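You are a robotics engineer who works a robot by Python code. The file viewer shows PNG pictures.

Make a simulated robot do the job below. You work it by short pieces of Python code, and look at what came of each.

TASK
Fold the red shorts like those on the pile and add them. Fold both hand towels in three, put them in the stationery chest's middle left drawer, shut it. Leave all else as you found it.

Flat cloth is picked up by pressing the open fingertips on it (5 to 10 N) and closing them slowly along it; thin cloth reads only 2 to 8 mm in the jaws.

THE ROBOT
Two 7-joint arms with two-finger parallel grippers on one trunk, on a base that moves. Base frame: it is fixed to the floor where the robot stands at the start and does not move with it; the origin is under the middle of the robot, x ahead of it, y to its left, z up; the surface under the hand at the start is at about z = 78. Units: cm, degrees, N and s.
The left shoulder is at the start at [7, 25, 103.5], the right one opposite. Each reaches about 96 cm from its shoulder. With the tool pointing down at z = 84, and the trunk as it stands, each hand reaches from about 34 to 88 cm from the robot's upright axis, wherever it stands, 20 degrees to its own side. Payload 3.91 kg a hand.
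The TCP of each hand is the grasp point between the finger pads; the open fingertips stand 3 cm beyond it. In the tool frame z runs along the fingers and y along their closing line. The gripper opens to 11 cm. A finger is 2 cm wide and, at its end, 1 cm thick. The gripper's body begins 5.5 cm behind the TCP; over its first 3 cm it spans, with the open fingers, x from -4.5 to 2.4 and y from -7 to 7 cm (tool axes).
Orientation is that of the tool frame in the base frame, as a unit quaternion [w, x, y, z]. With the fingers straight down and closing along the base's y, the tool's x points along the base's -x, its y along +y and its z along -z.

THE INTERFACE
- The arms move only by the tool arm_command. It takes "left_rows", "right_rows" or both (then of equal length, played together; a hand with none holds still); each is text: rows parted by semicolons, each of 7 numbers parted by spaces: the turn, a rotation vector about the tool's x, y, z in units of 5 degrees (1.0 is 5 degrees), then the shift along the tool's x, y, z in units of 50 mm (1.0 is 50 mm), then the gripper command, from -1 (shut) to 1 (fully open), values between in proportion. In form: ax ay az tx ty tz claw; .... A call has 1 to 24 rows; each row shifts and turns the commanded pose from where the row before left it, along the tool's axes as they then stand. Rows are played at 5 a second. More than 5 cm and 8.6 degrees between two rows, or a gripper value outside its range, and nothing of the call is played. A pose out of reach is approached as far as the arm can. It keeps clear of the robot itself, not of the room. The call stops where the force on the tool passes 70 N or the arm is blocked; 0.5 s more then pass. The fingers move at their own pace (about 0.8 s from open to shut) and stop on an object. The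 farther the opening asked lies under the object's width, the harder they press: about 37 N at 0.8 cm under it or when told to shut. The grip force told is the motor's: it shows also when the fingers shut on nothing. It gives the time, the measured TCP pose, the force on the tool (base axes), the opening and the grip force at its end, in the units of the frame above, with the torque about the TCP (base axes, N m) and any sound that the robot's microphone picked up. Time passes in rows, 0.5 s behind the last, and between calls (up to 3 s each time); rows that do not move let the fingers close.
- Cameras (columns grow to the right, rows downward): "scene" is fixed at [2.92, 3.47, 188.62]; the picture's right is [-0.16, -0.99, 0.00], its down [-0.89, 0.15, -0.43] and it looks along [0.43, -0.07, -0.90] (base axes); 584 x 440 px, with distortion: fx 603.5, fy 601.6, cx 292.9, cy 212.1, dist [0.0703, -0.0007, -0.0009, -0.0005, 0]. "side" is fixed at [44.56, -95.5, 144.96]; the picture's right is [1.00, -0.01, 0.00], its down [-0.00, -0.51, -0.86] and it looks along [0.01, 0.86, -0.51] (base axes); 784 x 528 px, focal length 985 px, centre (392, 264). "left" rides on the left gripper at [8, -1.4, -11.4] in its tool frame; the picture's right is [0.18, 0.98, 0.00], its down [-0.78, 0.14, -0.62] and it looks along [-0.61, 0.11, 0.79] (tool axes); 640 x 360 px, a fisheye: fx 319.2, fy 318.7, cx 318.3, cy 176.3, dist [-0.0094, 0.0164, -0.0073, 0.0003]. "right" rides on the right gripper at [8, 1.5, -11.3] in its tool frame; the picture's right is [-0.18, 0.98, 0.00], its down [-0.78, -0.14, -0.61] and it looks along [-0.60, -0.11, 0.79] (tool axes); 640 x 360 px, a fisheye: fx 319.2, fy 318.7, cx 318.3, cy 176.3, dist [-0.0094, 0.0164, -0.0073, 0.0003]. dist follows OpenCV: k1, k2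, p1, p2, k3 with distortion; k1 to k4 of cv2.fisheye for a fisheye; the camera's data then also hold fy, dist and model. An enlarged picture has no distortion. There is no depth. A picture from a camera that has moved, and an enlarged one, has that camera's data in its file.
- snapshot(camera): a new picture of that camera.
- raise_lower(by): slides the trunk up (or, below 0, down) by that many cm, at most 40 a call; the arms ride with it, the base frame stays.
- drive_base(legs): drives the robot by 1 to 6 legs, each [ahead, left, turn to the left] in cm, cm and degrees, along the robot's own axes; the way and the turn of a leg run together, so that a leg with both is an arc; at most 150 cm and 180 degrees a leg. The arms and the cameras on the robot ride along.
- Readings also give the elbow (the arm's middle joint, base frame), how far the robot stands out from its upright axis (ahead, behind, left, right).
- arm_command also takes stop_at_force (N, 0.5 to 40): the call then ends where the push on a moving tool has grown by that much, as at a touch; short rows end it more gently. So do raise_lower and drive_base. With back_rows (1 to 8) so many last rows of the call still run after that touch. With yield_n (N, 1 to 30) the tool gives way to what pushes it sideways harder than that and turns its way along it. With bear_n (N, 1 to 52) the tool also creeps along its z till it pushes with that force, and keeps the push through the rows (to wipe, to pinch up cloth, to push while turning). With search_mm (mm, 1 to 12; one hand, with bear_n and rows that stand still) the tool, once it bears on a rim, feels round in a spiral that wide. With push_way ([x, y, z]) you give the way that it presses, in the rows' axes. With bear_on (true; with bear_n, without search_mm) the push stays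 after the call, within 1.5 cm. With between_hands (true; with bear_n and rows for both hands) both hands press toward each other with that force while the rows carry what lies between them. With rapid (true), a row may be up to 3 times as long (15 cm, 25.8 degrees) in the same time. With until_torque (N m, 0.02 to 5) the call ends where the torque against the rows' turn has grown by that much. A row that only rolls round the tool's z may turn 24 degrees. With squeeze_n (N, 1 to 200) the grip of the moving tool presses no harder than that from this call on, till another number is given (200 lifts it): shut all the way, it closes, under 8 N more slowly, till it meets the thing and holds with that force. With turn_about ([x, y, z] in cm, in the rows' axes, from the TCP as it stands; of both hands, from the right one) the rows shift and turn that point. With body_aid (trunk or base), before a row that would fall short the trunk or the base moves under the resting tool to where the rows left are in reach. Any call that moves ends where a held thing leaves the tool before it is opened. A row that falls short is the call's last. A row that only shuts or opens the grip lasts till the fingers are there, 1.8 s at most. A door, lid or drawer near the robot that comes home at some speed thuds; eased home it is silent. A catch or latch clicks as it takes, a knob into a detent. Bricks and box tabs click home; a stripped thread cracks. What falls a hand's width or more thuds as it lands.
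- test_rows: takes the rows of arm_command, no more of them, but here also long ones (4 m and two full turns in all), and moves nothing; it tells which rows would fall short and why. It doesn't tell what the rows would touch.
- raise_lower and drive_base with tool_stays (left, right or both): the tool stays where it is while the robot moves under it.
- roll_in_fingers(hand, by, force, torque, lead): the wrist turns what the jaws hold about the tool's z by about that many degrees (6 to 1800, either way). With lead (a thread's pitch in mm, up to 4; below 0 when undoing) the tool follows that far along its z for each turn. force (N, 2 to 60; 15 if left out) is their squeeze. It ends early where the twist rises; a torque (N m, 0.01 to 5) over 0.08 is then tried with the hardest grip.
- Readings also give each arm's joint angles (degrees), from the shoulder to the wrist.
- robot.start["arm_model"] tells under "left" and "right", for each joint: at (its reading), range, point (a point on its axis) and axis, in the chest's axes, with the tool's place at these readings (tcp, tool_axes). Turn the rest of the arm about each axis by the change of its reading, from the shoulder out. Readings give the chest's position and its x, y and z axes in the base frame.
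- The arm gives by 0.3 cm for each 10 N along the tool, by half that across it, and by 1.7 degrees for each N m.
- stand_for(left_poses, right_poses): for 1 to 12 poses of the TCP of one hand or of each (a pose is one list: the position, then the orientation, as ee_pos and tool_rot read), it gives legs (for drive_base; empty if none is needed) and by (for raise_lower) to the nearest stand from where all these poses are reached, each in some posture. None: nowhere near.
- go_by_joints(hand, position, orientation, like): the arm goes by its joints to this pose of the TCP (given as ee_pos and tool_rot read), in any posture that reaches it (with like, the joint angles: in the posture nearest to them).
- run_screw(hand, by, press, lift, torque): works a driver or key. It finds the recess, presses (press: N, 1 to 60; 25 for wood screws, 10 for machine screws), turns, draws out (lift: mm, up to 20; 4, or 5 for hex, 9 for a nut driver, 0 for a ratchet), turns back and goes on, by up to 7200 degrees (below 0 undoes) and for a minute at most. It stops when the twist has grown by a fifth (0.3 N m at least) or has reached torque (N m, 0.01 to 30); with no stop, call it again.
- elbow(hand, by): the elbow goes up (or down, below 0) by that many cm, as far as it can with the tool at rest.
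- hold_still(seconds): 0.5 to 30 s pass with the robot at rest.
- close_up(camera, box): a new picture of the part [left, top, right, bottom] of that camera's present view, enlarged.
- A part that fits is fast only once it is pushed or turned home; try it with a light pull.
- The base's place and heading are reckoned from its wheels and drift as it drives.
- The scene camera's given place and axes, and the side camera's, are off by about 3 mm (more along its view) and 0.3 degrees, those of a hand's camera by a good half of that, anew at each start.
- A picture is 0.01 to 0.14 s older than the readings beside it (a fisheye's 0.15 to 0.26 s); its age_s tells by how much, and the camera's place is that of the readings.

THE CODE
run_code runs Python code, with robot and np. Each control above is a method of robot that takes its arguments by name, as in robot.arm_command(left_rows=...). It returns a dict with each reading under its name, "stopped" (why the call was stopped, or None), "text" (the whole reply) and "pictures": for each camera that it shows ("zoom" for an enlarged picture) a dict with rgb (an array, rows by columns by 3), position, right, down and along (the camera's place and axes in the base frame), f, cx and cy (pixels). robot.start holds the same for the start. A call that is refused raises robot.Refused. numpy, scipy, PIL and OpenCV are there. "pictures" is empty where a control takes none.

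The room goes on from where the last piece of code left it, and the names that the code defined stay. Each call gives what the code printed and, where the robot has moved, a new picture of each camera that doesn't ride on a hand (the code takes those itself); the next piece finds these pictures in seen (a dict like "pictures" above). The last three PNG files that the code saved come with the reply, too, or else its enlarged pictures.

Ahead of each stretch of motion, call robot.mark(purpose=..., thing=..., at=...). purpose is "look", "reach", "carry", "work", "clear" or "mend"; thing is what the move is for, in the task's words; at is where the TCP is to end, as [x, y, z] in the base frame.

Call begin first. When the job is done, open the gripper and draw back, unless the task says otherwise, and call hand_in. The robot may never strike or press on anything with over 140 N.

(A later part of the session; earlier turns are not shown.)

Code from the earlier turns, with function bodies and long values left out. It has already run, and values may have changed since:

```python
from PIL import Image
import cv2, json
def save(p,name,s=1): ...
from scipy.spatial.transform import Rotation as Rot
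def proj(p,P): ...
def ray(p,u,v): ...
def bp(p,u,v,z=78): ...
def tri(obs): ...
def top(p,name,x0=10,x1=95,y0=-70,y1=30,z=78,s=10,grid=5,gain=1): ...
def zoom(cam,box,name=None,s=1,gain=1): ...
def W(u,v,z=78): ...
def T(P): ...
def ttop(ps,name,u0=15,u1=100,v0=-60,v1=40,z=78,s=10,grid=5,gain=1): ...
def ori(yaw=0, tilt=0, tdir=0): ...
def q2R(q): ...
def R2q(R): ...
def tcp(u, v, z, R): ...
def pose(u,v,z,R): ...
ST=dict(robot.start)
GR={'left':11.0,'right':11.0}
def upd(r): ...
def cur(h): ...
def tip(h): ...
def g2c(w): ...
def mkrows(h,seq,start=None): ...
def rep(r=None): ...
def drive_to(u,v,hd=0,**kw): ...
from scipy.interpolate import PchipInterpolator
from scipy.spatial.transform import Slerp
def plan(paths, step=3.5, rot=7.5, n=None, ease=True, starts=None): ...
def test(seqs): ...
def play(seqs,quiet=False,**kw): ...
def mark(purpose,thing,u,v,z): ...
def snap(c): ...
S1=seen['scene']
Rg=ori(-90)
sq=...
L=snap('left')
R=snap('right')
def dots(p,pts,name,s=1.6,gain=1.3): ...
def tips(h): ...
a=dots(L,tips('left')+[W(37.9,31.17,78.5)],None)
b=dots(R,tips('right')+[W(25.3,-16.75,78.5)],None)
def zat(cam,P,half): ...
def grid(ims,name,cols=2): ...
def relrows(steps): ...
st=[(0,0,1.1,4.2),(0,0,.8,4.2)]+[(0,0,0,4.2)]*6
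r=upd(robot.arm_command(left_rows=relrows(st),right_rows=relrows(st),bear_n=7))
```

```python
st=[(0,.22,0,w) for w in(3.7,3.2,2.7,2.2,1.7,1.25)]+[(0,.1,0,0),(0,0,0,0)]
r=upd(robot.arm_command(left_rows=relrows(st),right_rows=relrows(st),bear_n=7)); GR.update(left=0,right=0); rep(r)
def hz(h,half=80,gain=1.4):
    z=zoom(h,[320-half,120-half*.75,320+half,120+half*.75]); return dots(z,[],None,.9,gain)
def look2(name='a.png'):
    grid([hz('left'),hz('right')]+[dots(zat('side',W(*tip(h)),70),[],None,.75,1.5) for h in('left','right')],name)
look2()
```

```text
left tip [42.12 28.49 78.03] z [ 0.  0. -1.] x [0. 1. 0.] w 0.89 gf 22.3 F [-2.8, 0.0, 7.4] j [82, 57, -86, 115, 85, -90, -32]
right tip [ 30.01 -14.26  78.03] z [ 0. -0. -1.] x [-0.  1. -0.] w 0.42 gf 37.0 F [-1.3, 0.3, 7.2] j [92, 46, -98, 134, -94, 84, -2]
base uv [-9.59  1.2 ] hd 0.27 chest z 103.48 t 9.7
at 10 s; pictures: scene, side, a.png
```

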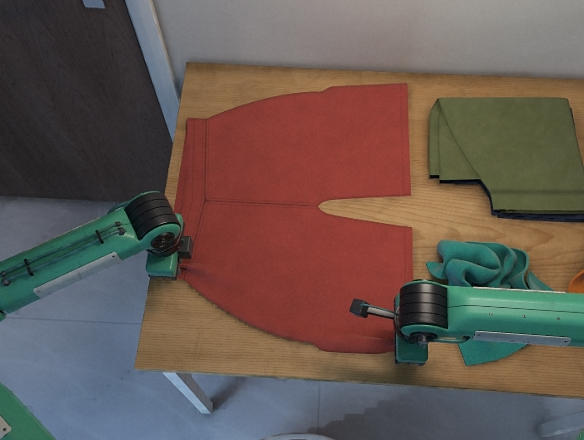

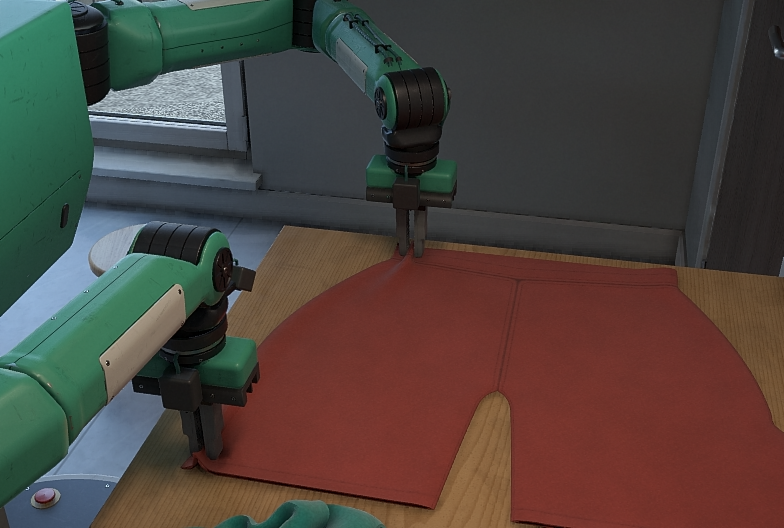

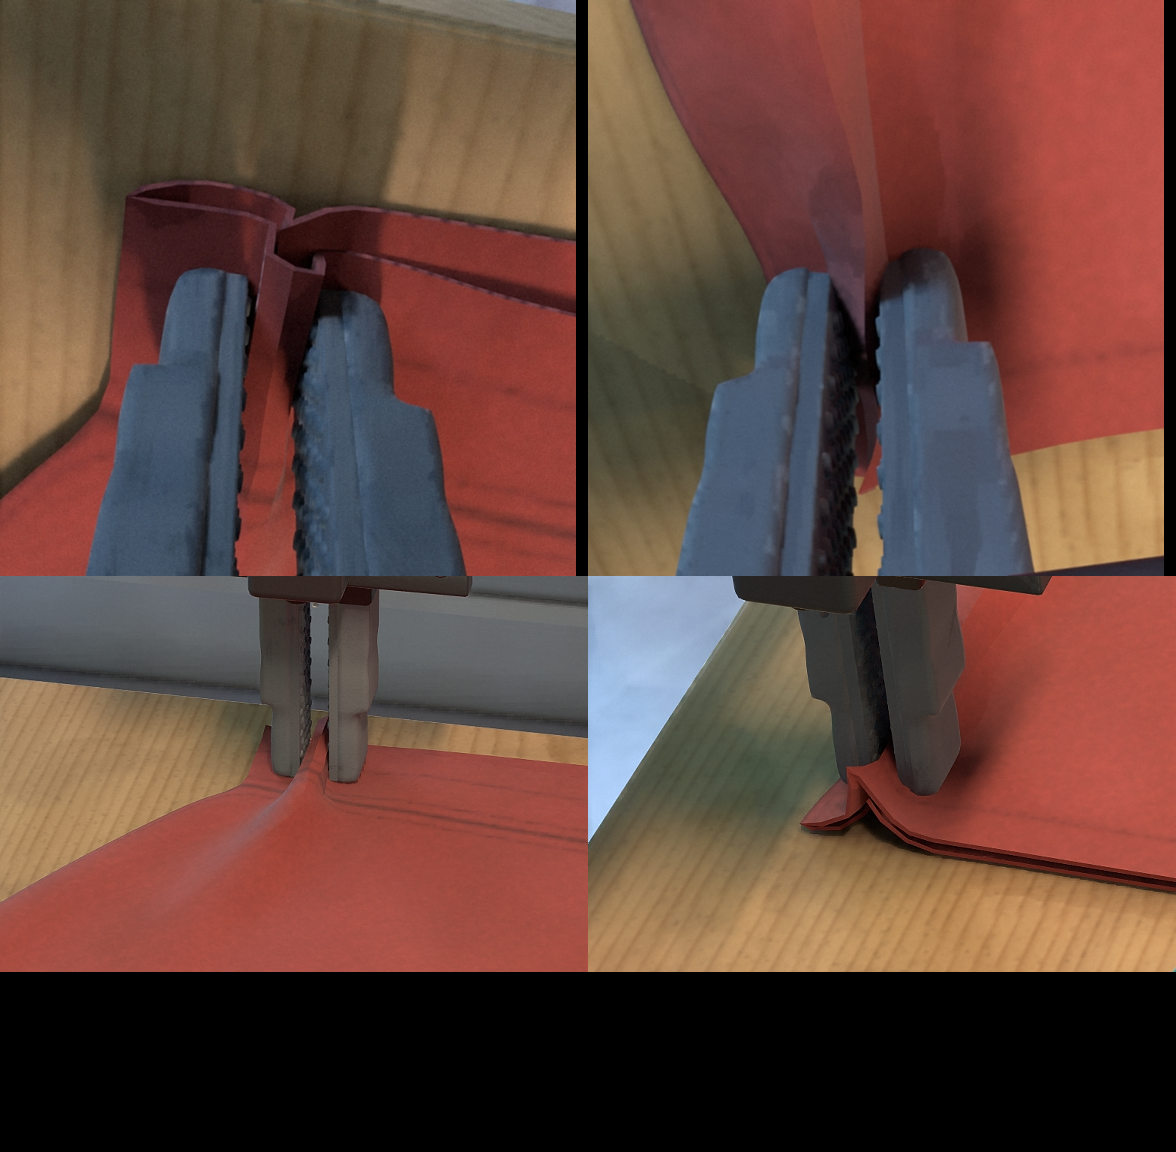

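```python
sq=plan({'left':[(43.2,28.5,81.5,Rg,0),(46.5,28.4,86.3,Rg,0),(50.2,28.3,89.4,Rg,0)],
         'right':[(32.3,-14.2,83.5,Rg,0),(40.5,-14.1,94,Rg,0),(50.2,-14.0,102,Rg,0)]},step=2.4)
mark('work','red shorts',84,-14.3,80)
r=play(sq)
look2()
```

```text
left tip [50.37 28.46 89.17] z [-0. -0. -1.] x [-0.  1. -0.] w 0.88 gf 22.7 F [-0.1, -0.9, -0.2] j [92, 49, -81, 99, 93, -100, -40]
right tip [ 50.21 -14.08 101.82] z [-0. -0. -1.] x [ 0.01  1.   -0.  ] w 0.42 gf 37.1 F [0.1, 0.9, -0.9] j [109, 34, -87, 91, -74, 104, -30]
base uv [-9.59  1.2 ] hd 0.27 chest z 103.42 t 13.1
at 13 s; pictures: scene, side, a.png
```

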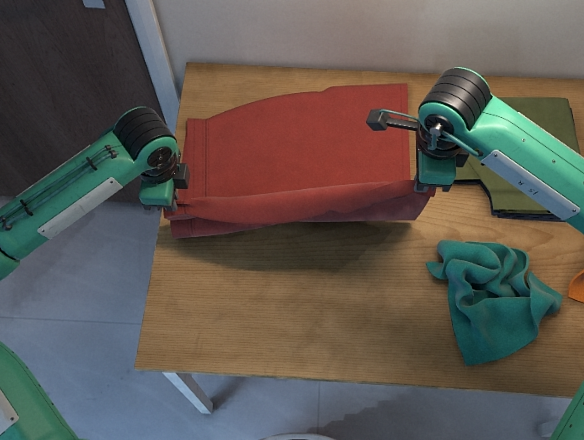

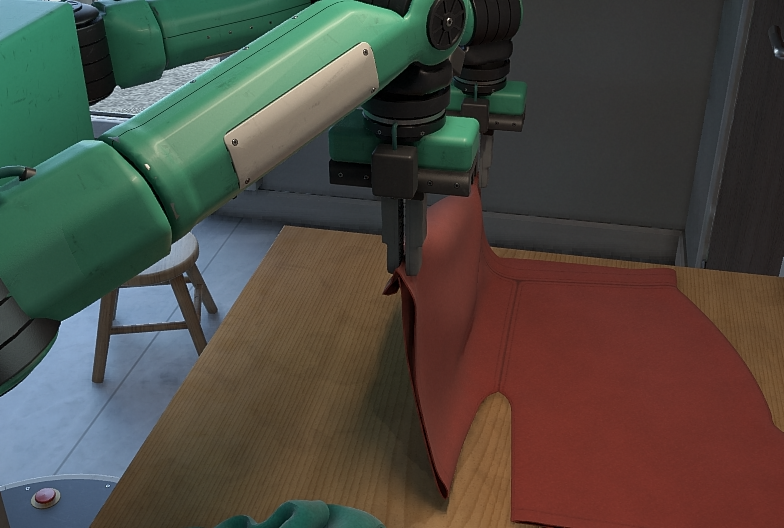

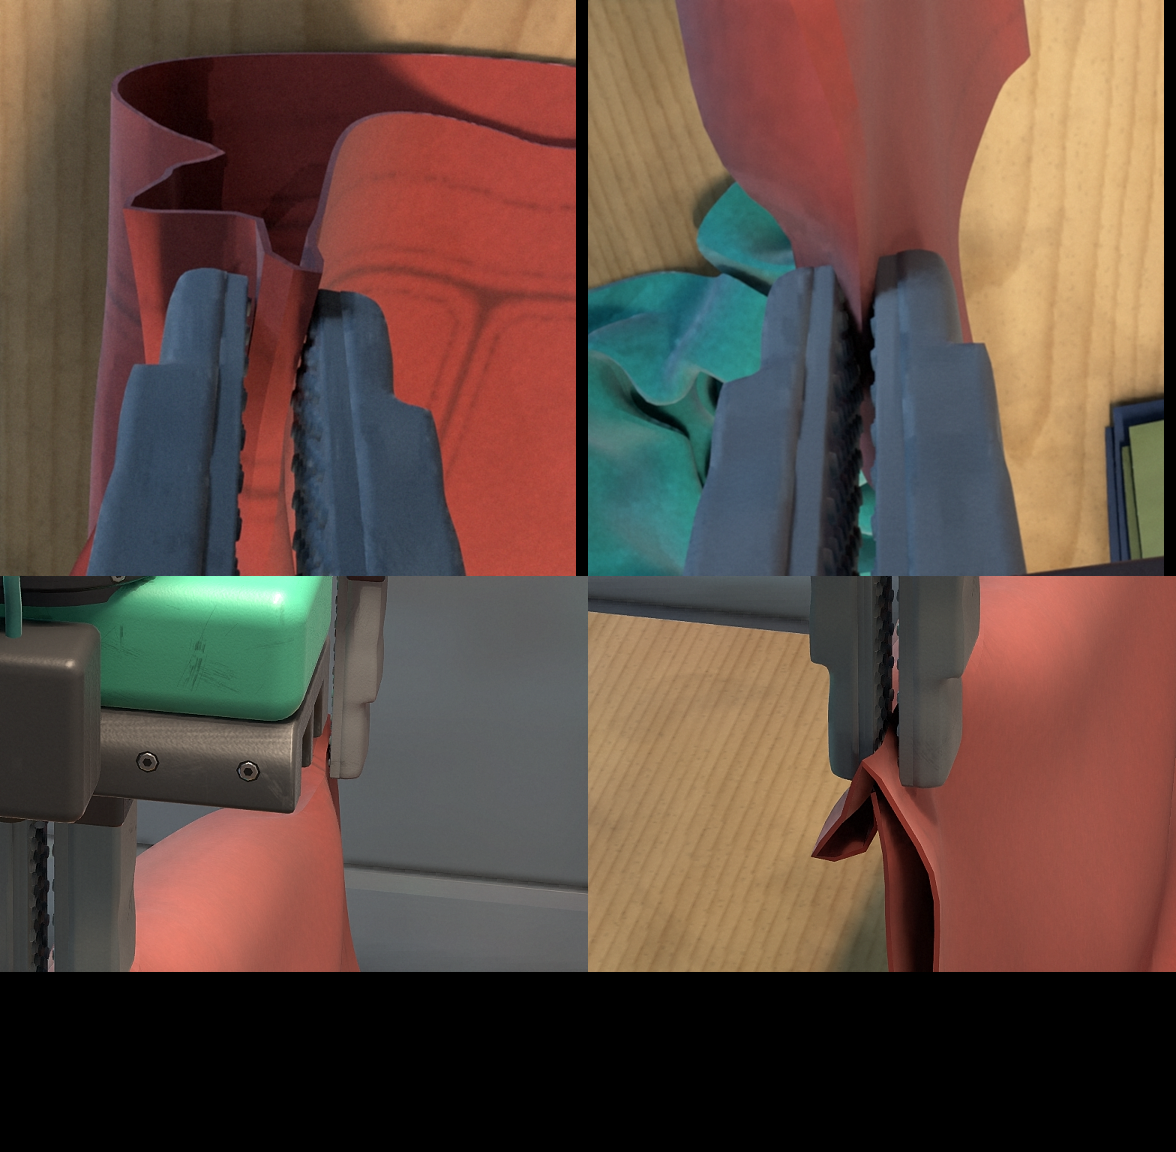

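```python
r=drive_to(4.4,1.2,0.27)
look2()
```

```text
left tip [63.94 28.39 89.17] z [-0. -0. -1.] x [-0.  1. -0.] w 0.88 gf 22.1 F [-0.2, -0.4, 0.1] j [92, 49, -81, 99, 93, -100, -40]
right tip [ 63.8  -14.1  101.76] z [ 0. -0. -1.] x [ 0.01  1.   -0.  ] w 0.42 gf 36.8 F [0.1, 0.7, -0.9] j [109, 34, -87, 91, -74, 103, -30]
base uv [3.73 0.77] hd -0.03 chest z 103.44 t 15.6
at 17 s; pictures: scene, side, a.png
```

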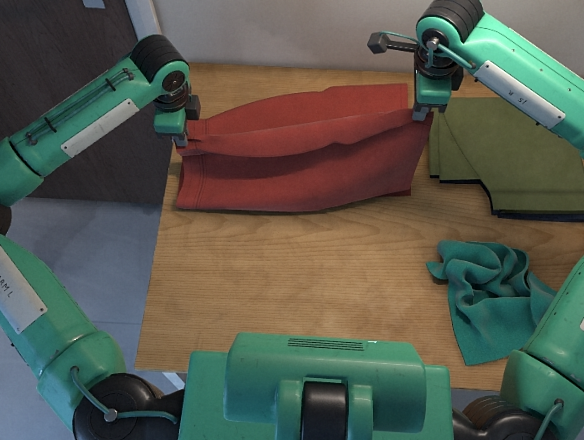

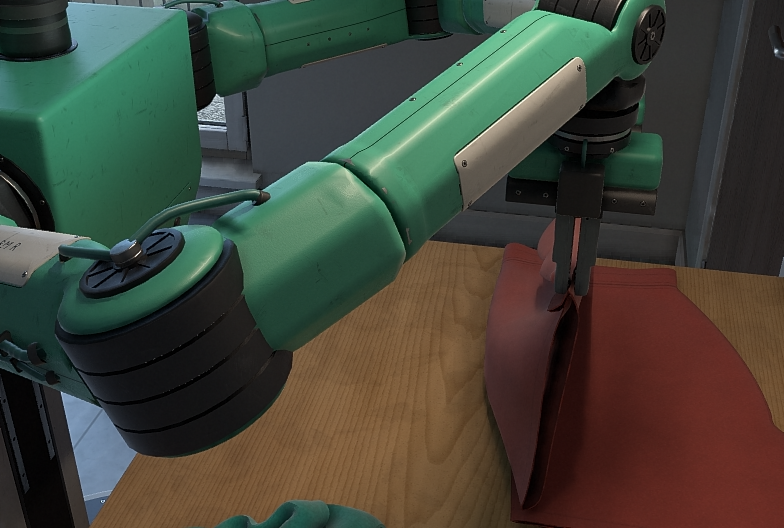

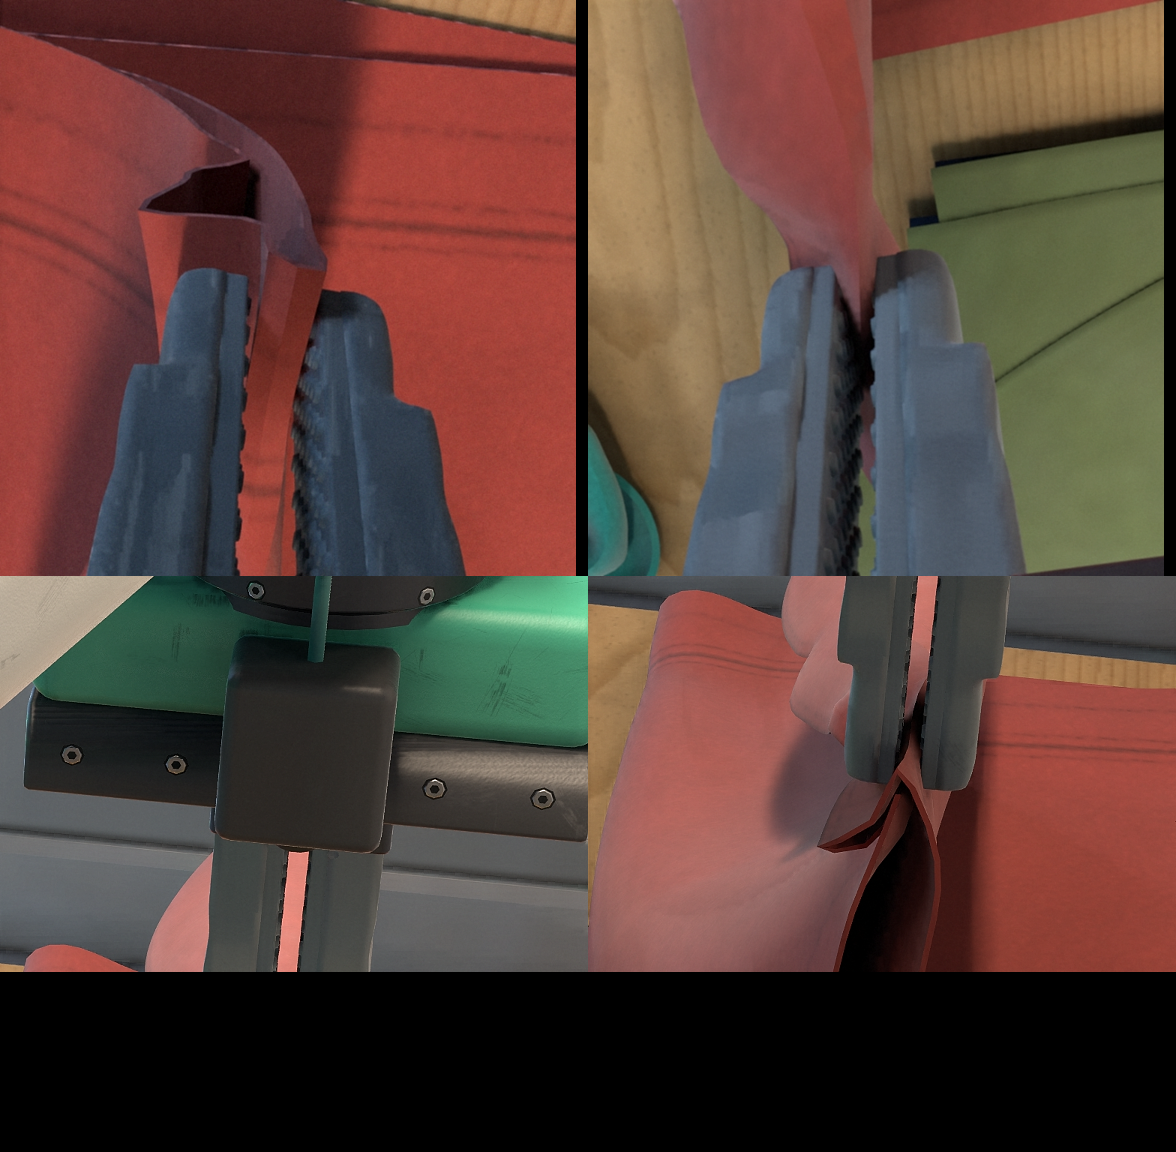

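```python
sq=plan({'left':[(67.3,28.4,87.3,ori(-90,6,180),0),(70.0,28.5,83.5,ori(-90,14,180),0),(71.5,28.5,80.6,ori(-90,20,180),0)],
         'right':[(72,-14.1,98.3,Rg,0),(80,-14.2,89.2,Rg,0),(83.4,-14.3,80.3,Rg,0)]},step=2.4)
test(sq)
r=play(sq)
look2()
```

```text
14 rows: every row is in reach
left tip [71.53 28.51 80.58] z [-0.34 -0.   -0.94] x [-0.  1.  0.] w 0.88 gf 23.5 F [0.0, -0.9, -0.7] j [86, 32, -86, 64, 97, -107, -57]
right tip [ 83.4  -14.25  80.29] z [ 0.  0. -1.] x [-0.  1.  0.] w 0.42 gf 37.2 F [0.0, 0.4, 0.0] j [91, 15, -93, 46, -88, 88, -59]
base uv [3.73 0.77] hd -0.03 chest z 103.39 t 20.2
at 20 s; pictures: scene, side, a.png
```

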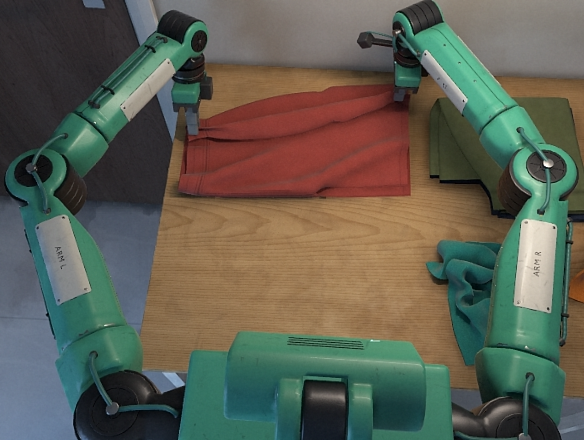

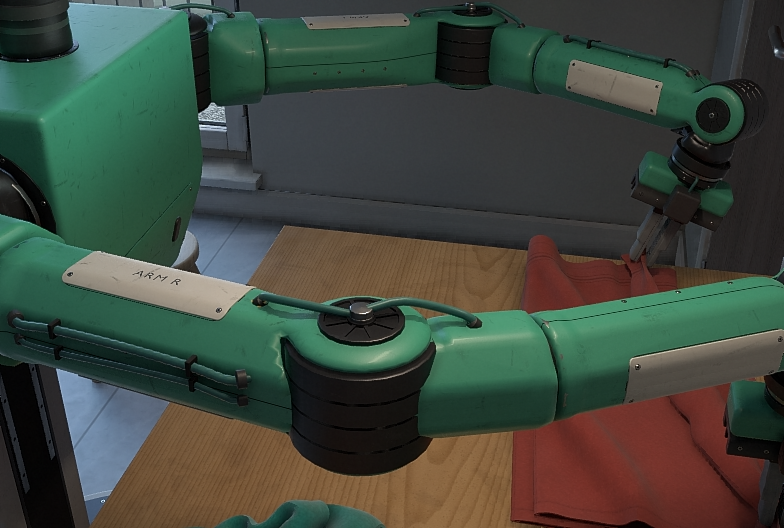

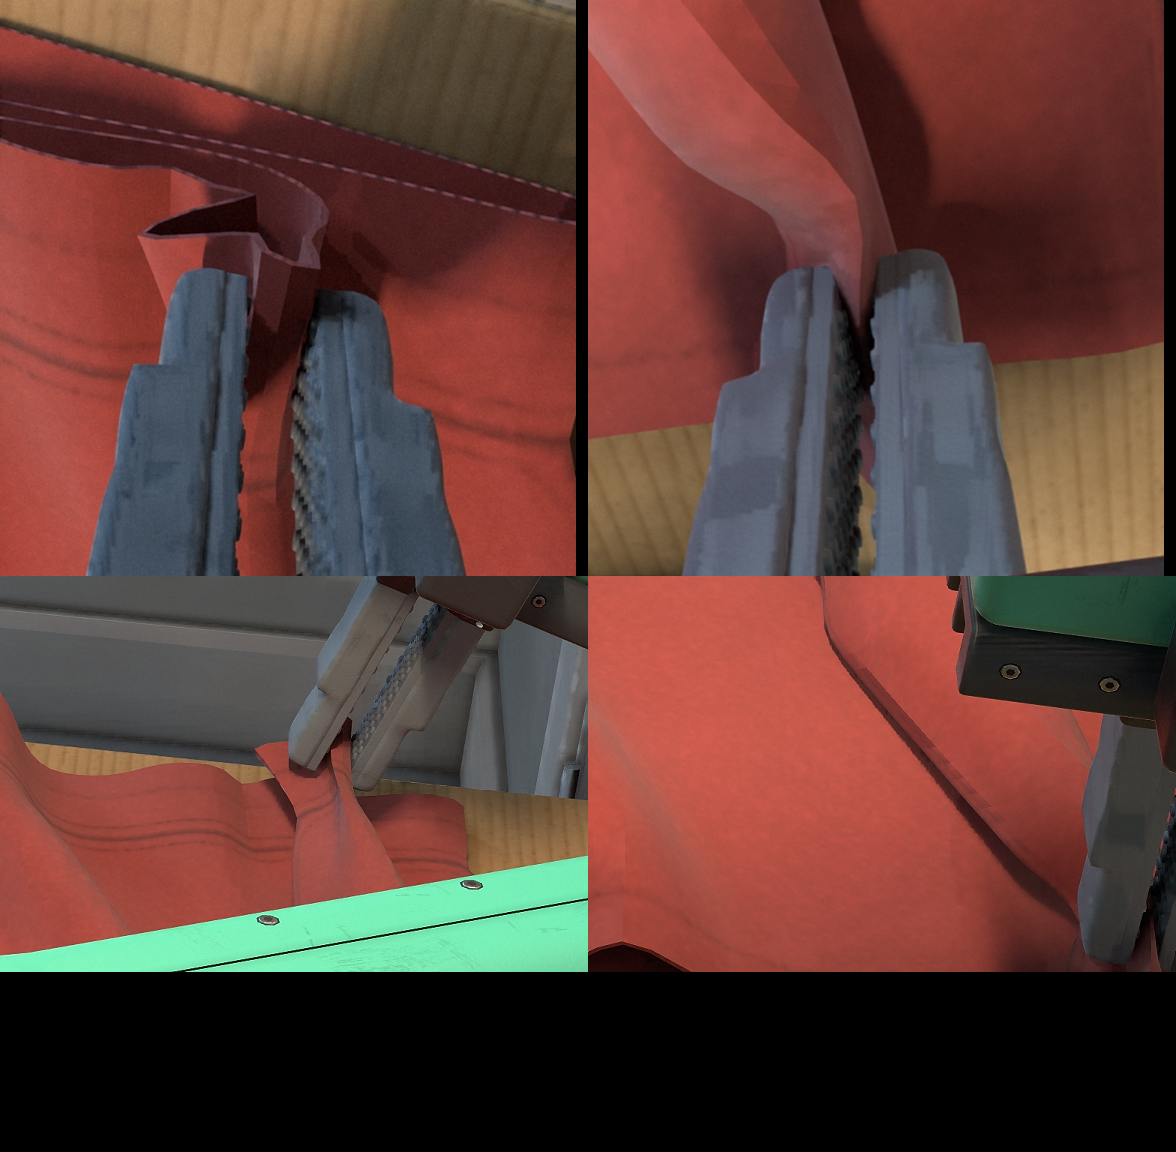

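```python
def stop(name='a.png',u0=50,u1=94,v0=-22,v1=36,z=78.8,s=20,grid=2,gain=1.4):
    S=snap('scene'); c=np.array([proj(S,W(u,v,z)) for u in(u0,u1) for v in(v0,v1)])
    x0,y0=np.clip(c.min(0),0,[584,440]);x1,y1=np.clip(c.max(0),0,[584,440]); ps=[S]
    nx=int(np.ceil((x1-x0)/150));ny=int(np.ceil((y1-y0)/112))
    for i in range(nx):
        for j in range(ny):
            a=min(max(x0+(x1-x0)*(i+.5)/nx-82,0),584-164);b=min(max(y0+(y1-y0)*(j+.5)/ny-62,0),440-124)
            ps.append(zoom('scene',[a,b,a+164,b+124]))
    # even out the exposure of the tiles
    base=ttop(S,None,u0,u1,v0,v1,z,2,0).astype(float)
    for p in ps[1:]:
        t=ttop(p,None,u0,u1,v0,v1,z,2,0).astype(float); m=t.sum(2)>0
        if m.sum()>20: p['rgb']=np.clip(np.asarray(p['rgb'])*(base[m].mean(0)/t[m].mean(0)),0,255)
    ttop(ps,name,u0,u1,v0,v1,z,s,grid,gain); return ps
stop()
zoom('side',[484,210,784,528],'b.png',1.4,1.5)
```

```text
at 20 s; pictures: a.png, b.png
```

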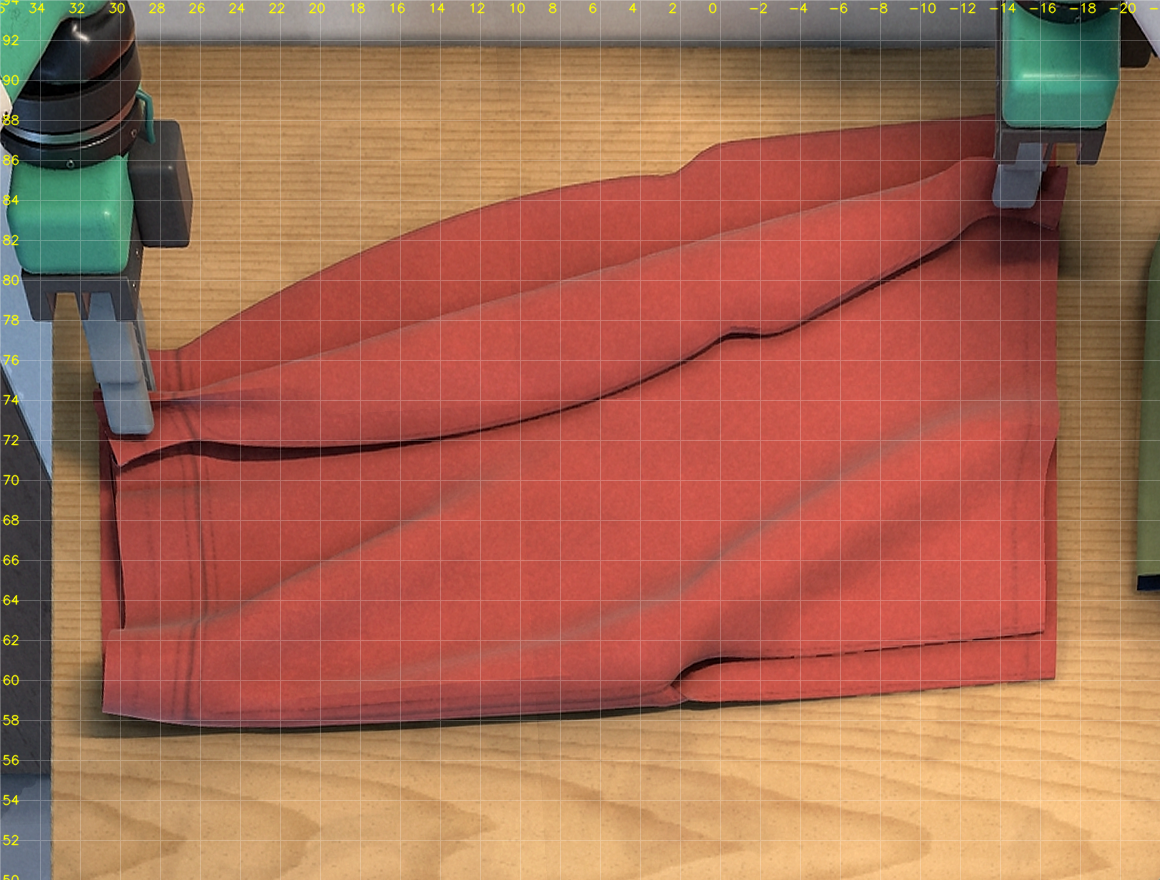

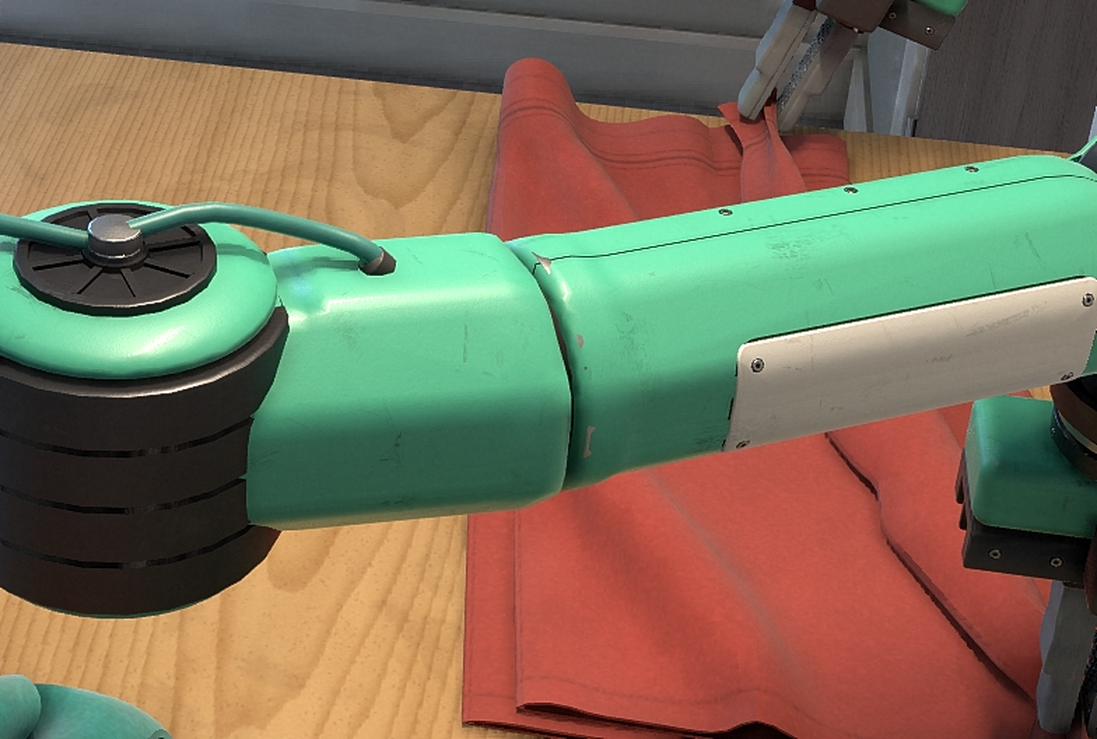

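```python
mark('clear','red shorts',83.4,-14.3,80.6)
sq=plan({'left':[(71.5,28.5,81.4,None,4.5)],'right':[(83.4,-14.3,80.7,None,4.5)]},n=4)
r=play(sq)
stop(); look2('b.png')
```

```text
left tip [71.53 28.47 81.38] z [-0.34 -0.   -0.94] x [-0.  1. -0.] w 4.48 gf 0.1 F [0.1, -0.1, -0.2] j [87, 32, -86, 64, 97, -108, -57]
right tip [ 83.44 -14.36  80.69] z [-0. -0. -1.] x [-0.  1. -0.] w 4.52 gf 0.1 F [-0.2, 0.0, -0.1] j [91, 15, -93, 46, -87, 88, -59]
base uv [3.73 0.77] hd -0.03 chest z 103.39 t 21.3
at 22 s; pictures: scene, side, a.png, b.png
```

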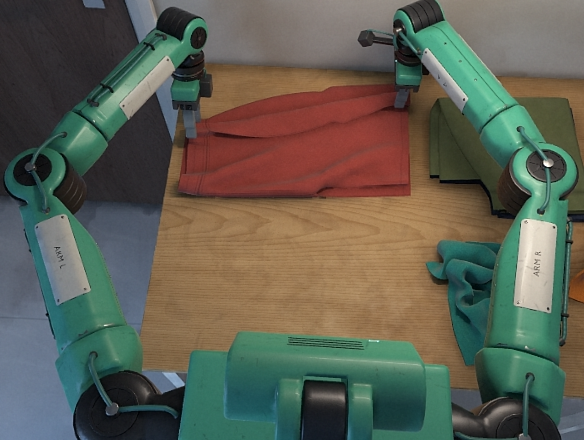

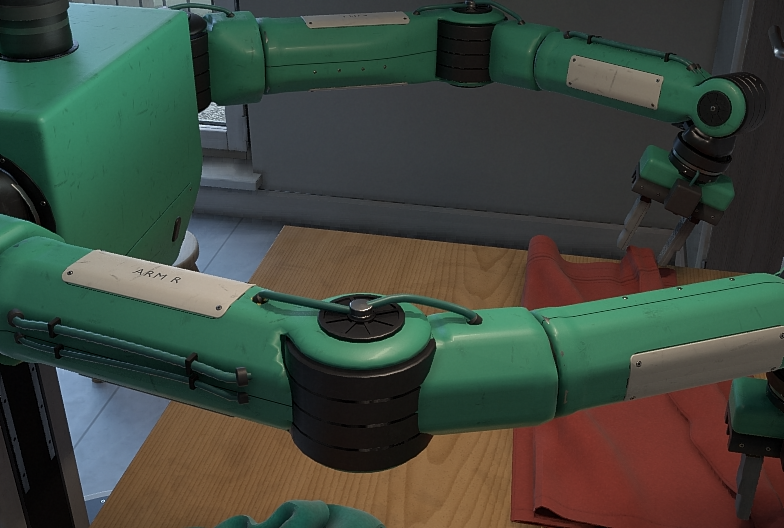

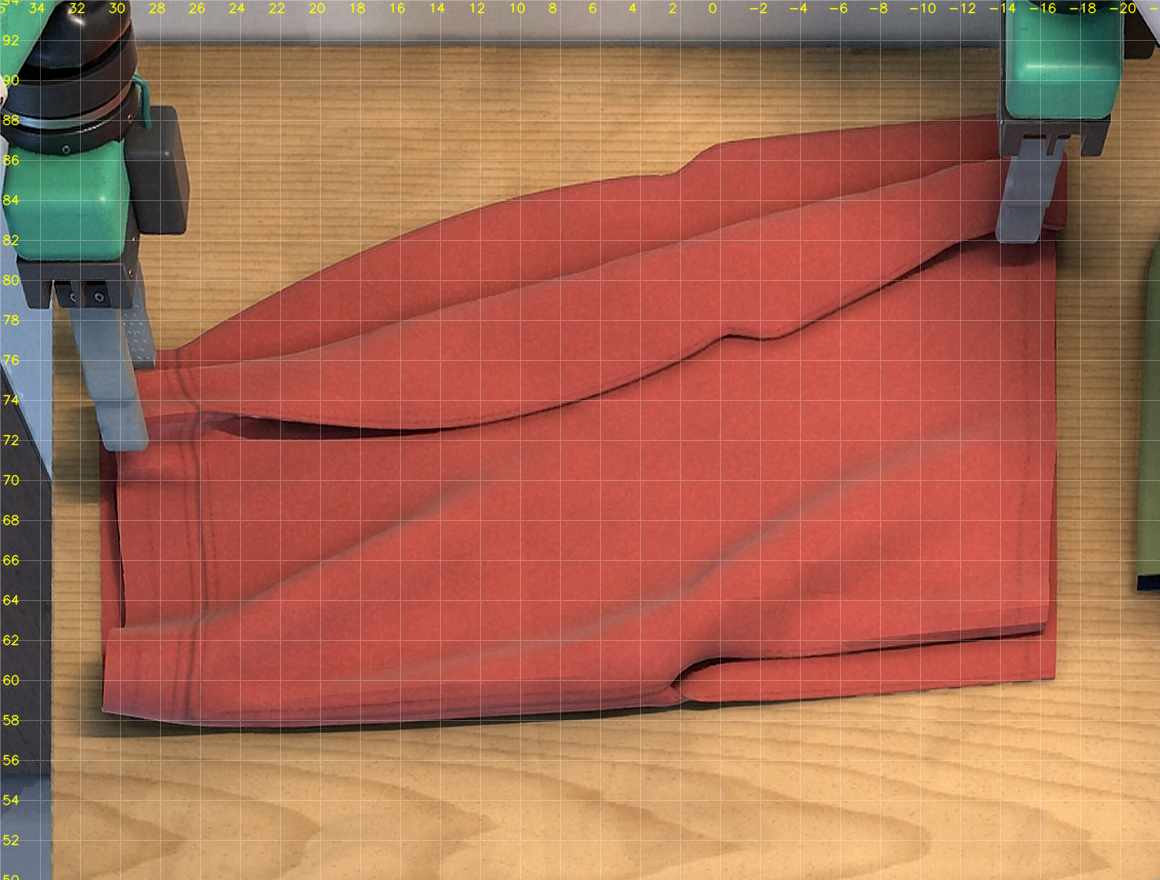

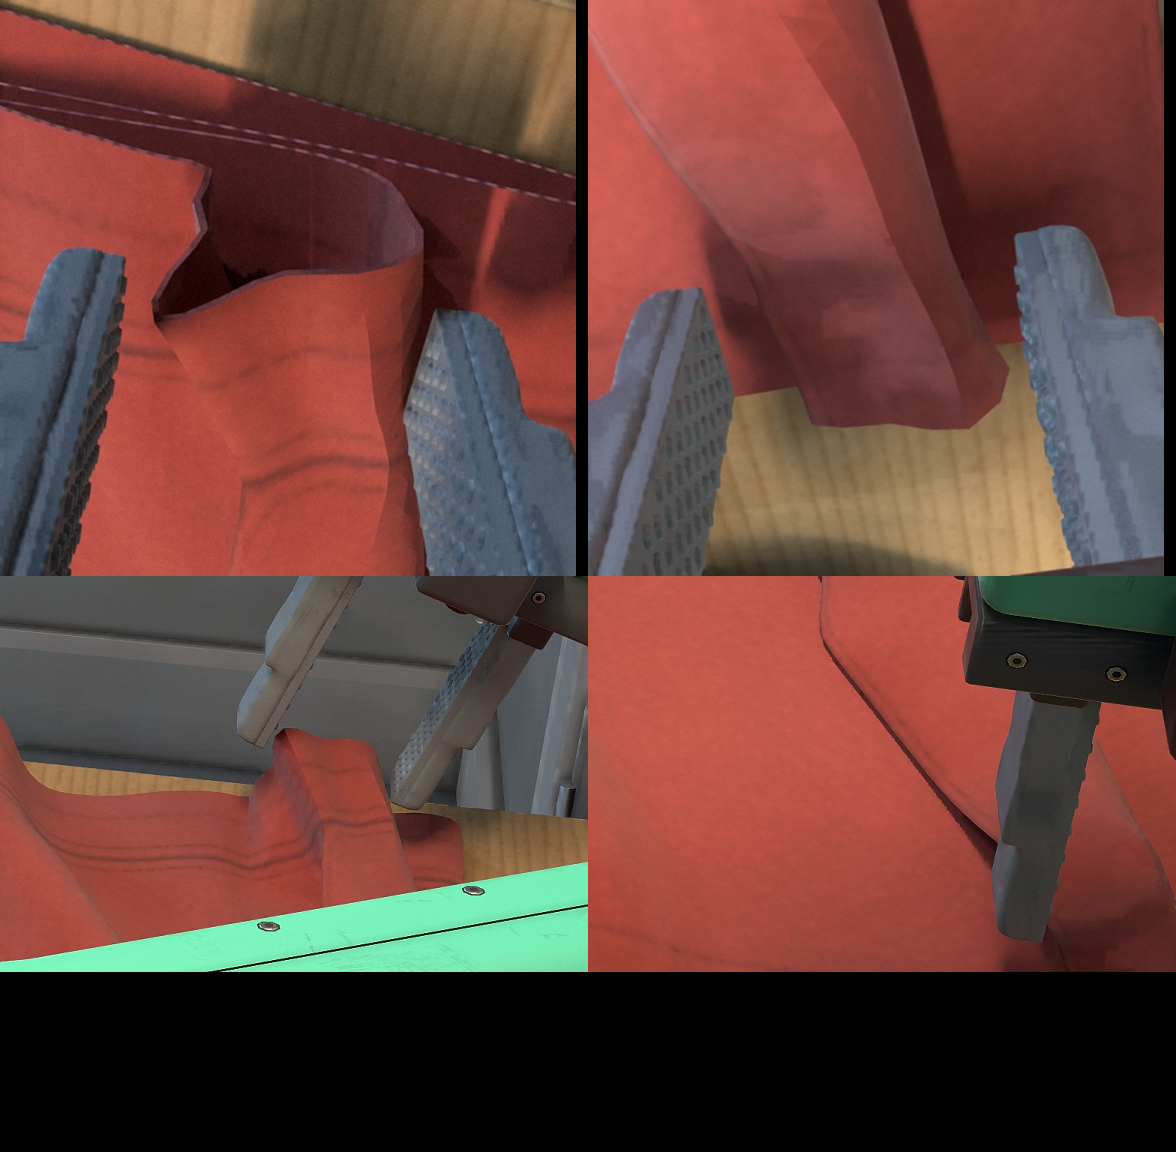

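```python
mark('work','red shorts',89,-7,80.6)
sq=plan({'left':[(71.7,28.3,81.2,ori(-90,8,0),4.5),(76,24.5,80.9,ori(-90,23,0),4.5),(83.3,16.5,80.7,ori(-90,25,0),4.5),(85.5,15.5,84.5,ori(-90,25,0),4.5)],
         'right':[(83.0,-14.3,80.1,ori(-90,17,0),4.5),(85.8,-12,80.4,ori(-90,25,0),4.5),(89.0,-7.5,80.6,ori(-90,27,0),4.5),(88.8,-7,84.5,ori(-90,27,0),4.5)]},step=1.7,rot=6)
test(sq)
r=play(sq)
stop(); zoom('side',[484,210,784,528],'b.png',1.4,1.5)
```

```text
19 rows: every row is in reach
left tip [85.41 15.51 84.41] z [ 0.42  0.   -0.91] x [-0.  1.  0.] w 4.48 gf 0.1 F [0.1, 0.0, -0.2] j [87, 24, -84, 69, 68, -77, -43]
right tip [88.76 -6.97 84.46] z [ 0.45 -0.   -0.89] x [0.01 1.   0.  ] w 4.52 gf 0.1 F [0.3, 0.0, 0.2] j [94, 14, -97, 58, -104, 68, -41]
base uv [3.73 0.77] hd -0.03 chest z 103.68 t 26.0
at 26 s; pictures: scene, side, a.png, b.png
```

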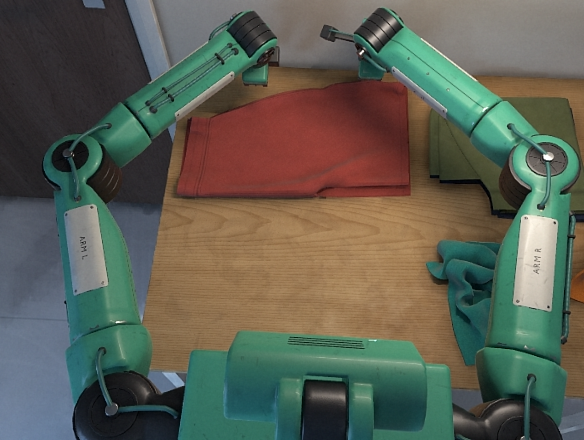

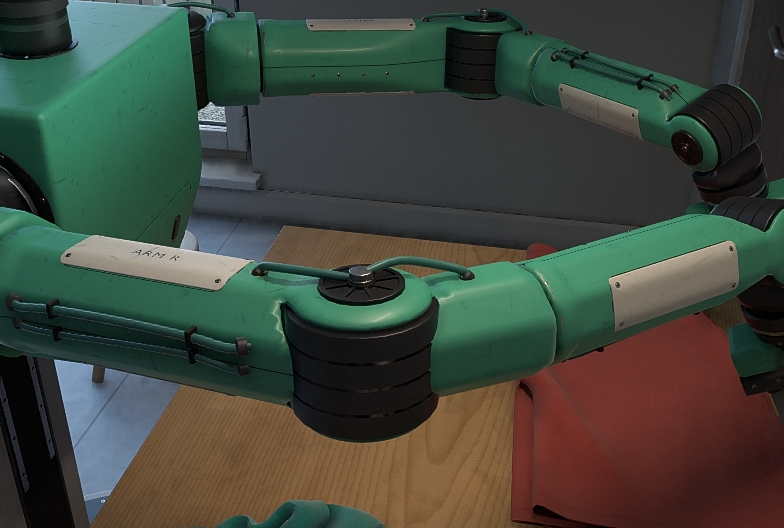

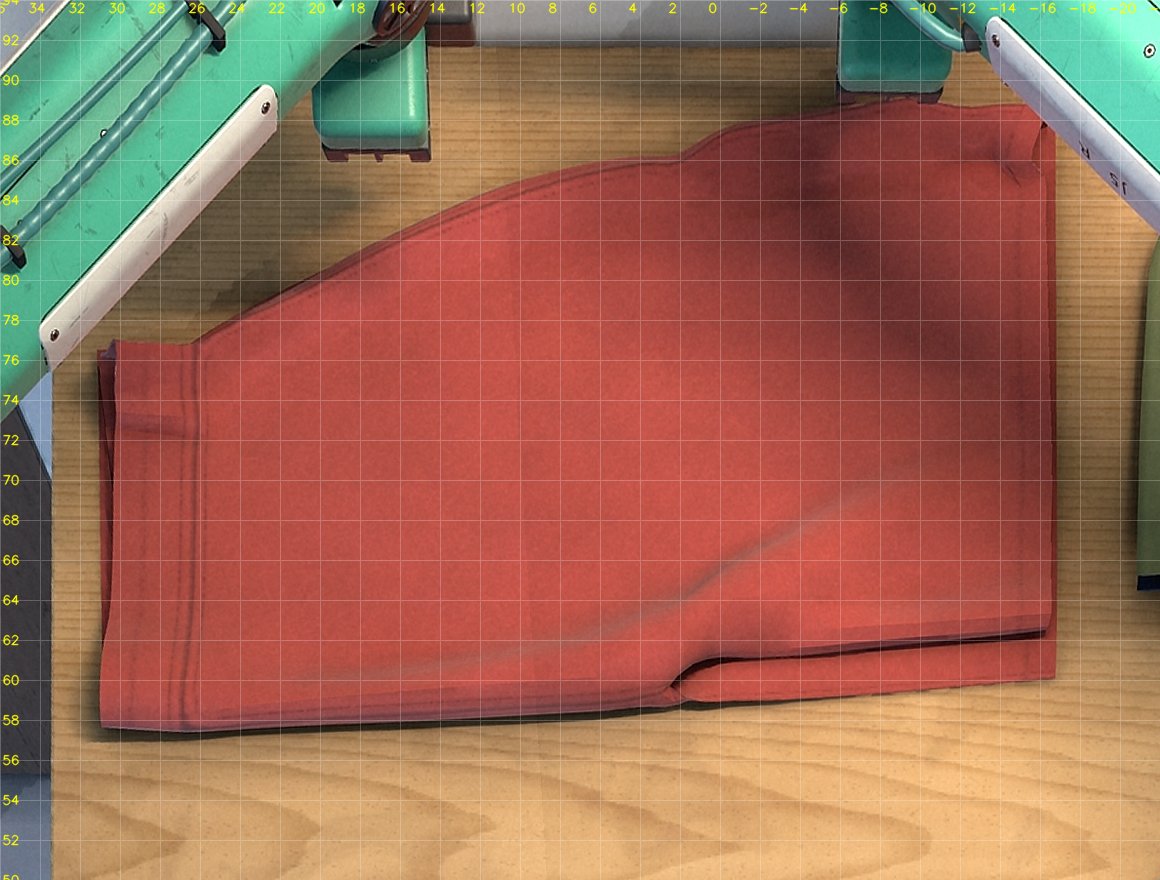

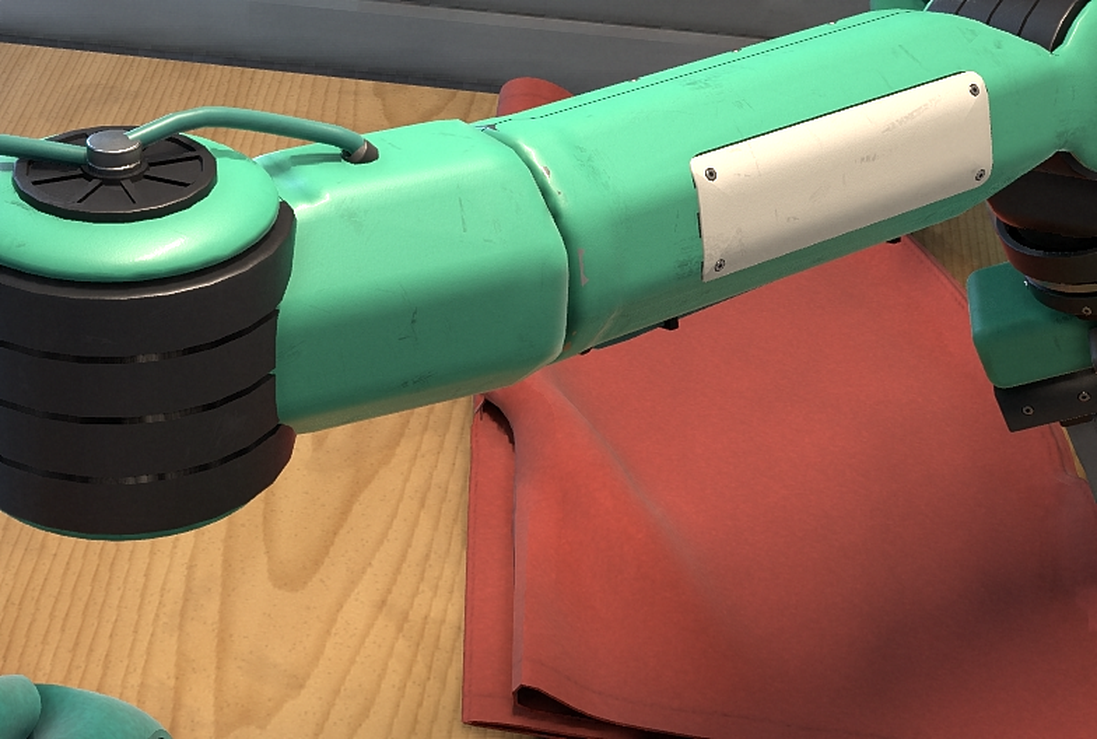

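```python
RL=ori(0,4,0); RR=ori(-180,20,0)
sq=plan({'left':[(84.5,12,85,ori(-50,14,0),6),(83,4.0,83.5,ori(-5,5,0),7.5),(82.8,3.0,81.3,RL,7.5)],
         'right':[(73,-4,85.5,ori(-130,24,0),6),(63.6,2.3,84,ori(-175,20,0),7.5),(62.8,3.2,82.3,RR,7.5)]})
t=test(sq)
if 'every row' in t['text']:
    mark('reach','red shorts',82.8,3.0,78.5)
    r=play(sq)
    stop(); 
    grid([dots(snap('left'),[],None),dots(snap('right'),[],None)],'b.png',1)
```

```text
14 rows: every row is in reach
left tip [82.79  2.99 81.4 ] z [ 0.08  0.   -1.  ] x [-1.    0.01 -0.08] w 7.41 gf 0.1 F [0.4, 0.0, -0.2] j [86, 1, -78, 41, 75, -92, 39]
right tip [62.75  3.1  82.22] z [ 0.34 -0.   -0.94] x [0.94 0.   0.34] w 7.52 gf 0.0 F [0.3, -0.3, 0.1] j [90, 17, -91, 103, -110, 88, 86]
base uv [3.73 0.77] hd -0.03 chest z 103.39 t 30.0
at 30 s; pictures: scene, side, a.png, b.png
```

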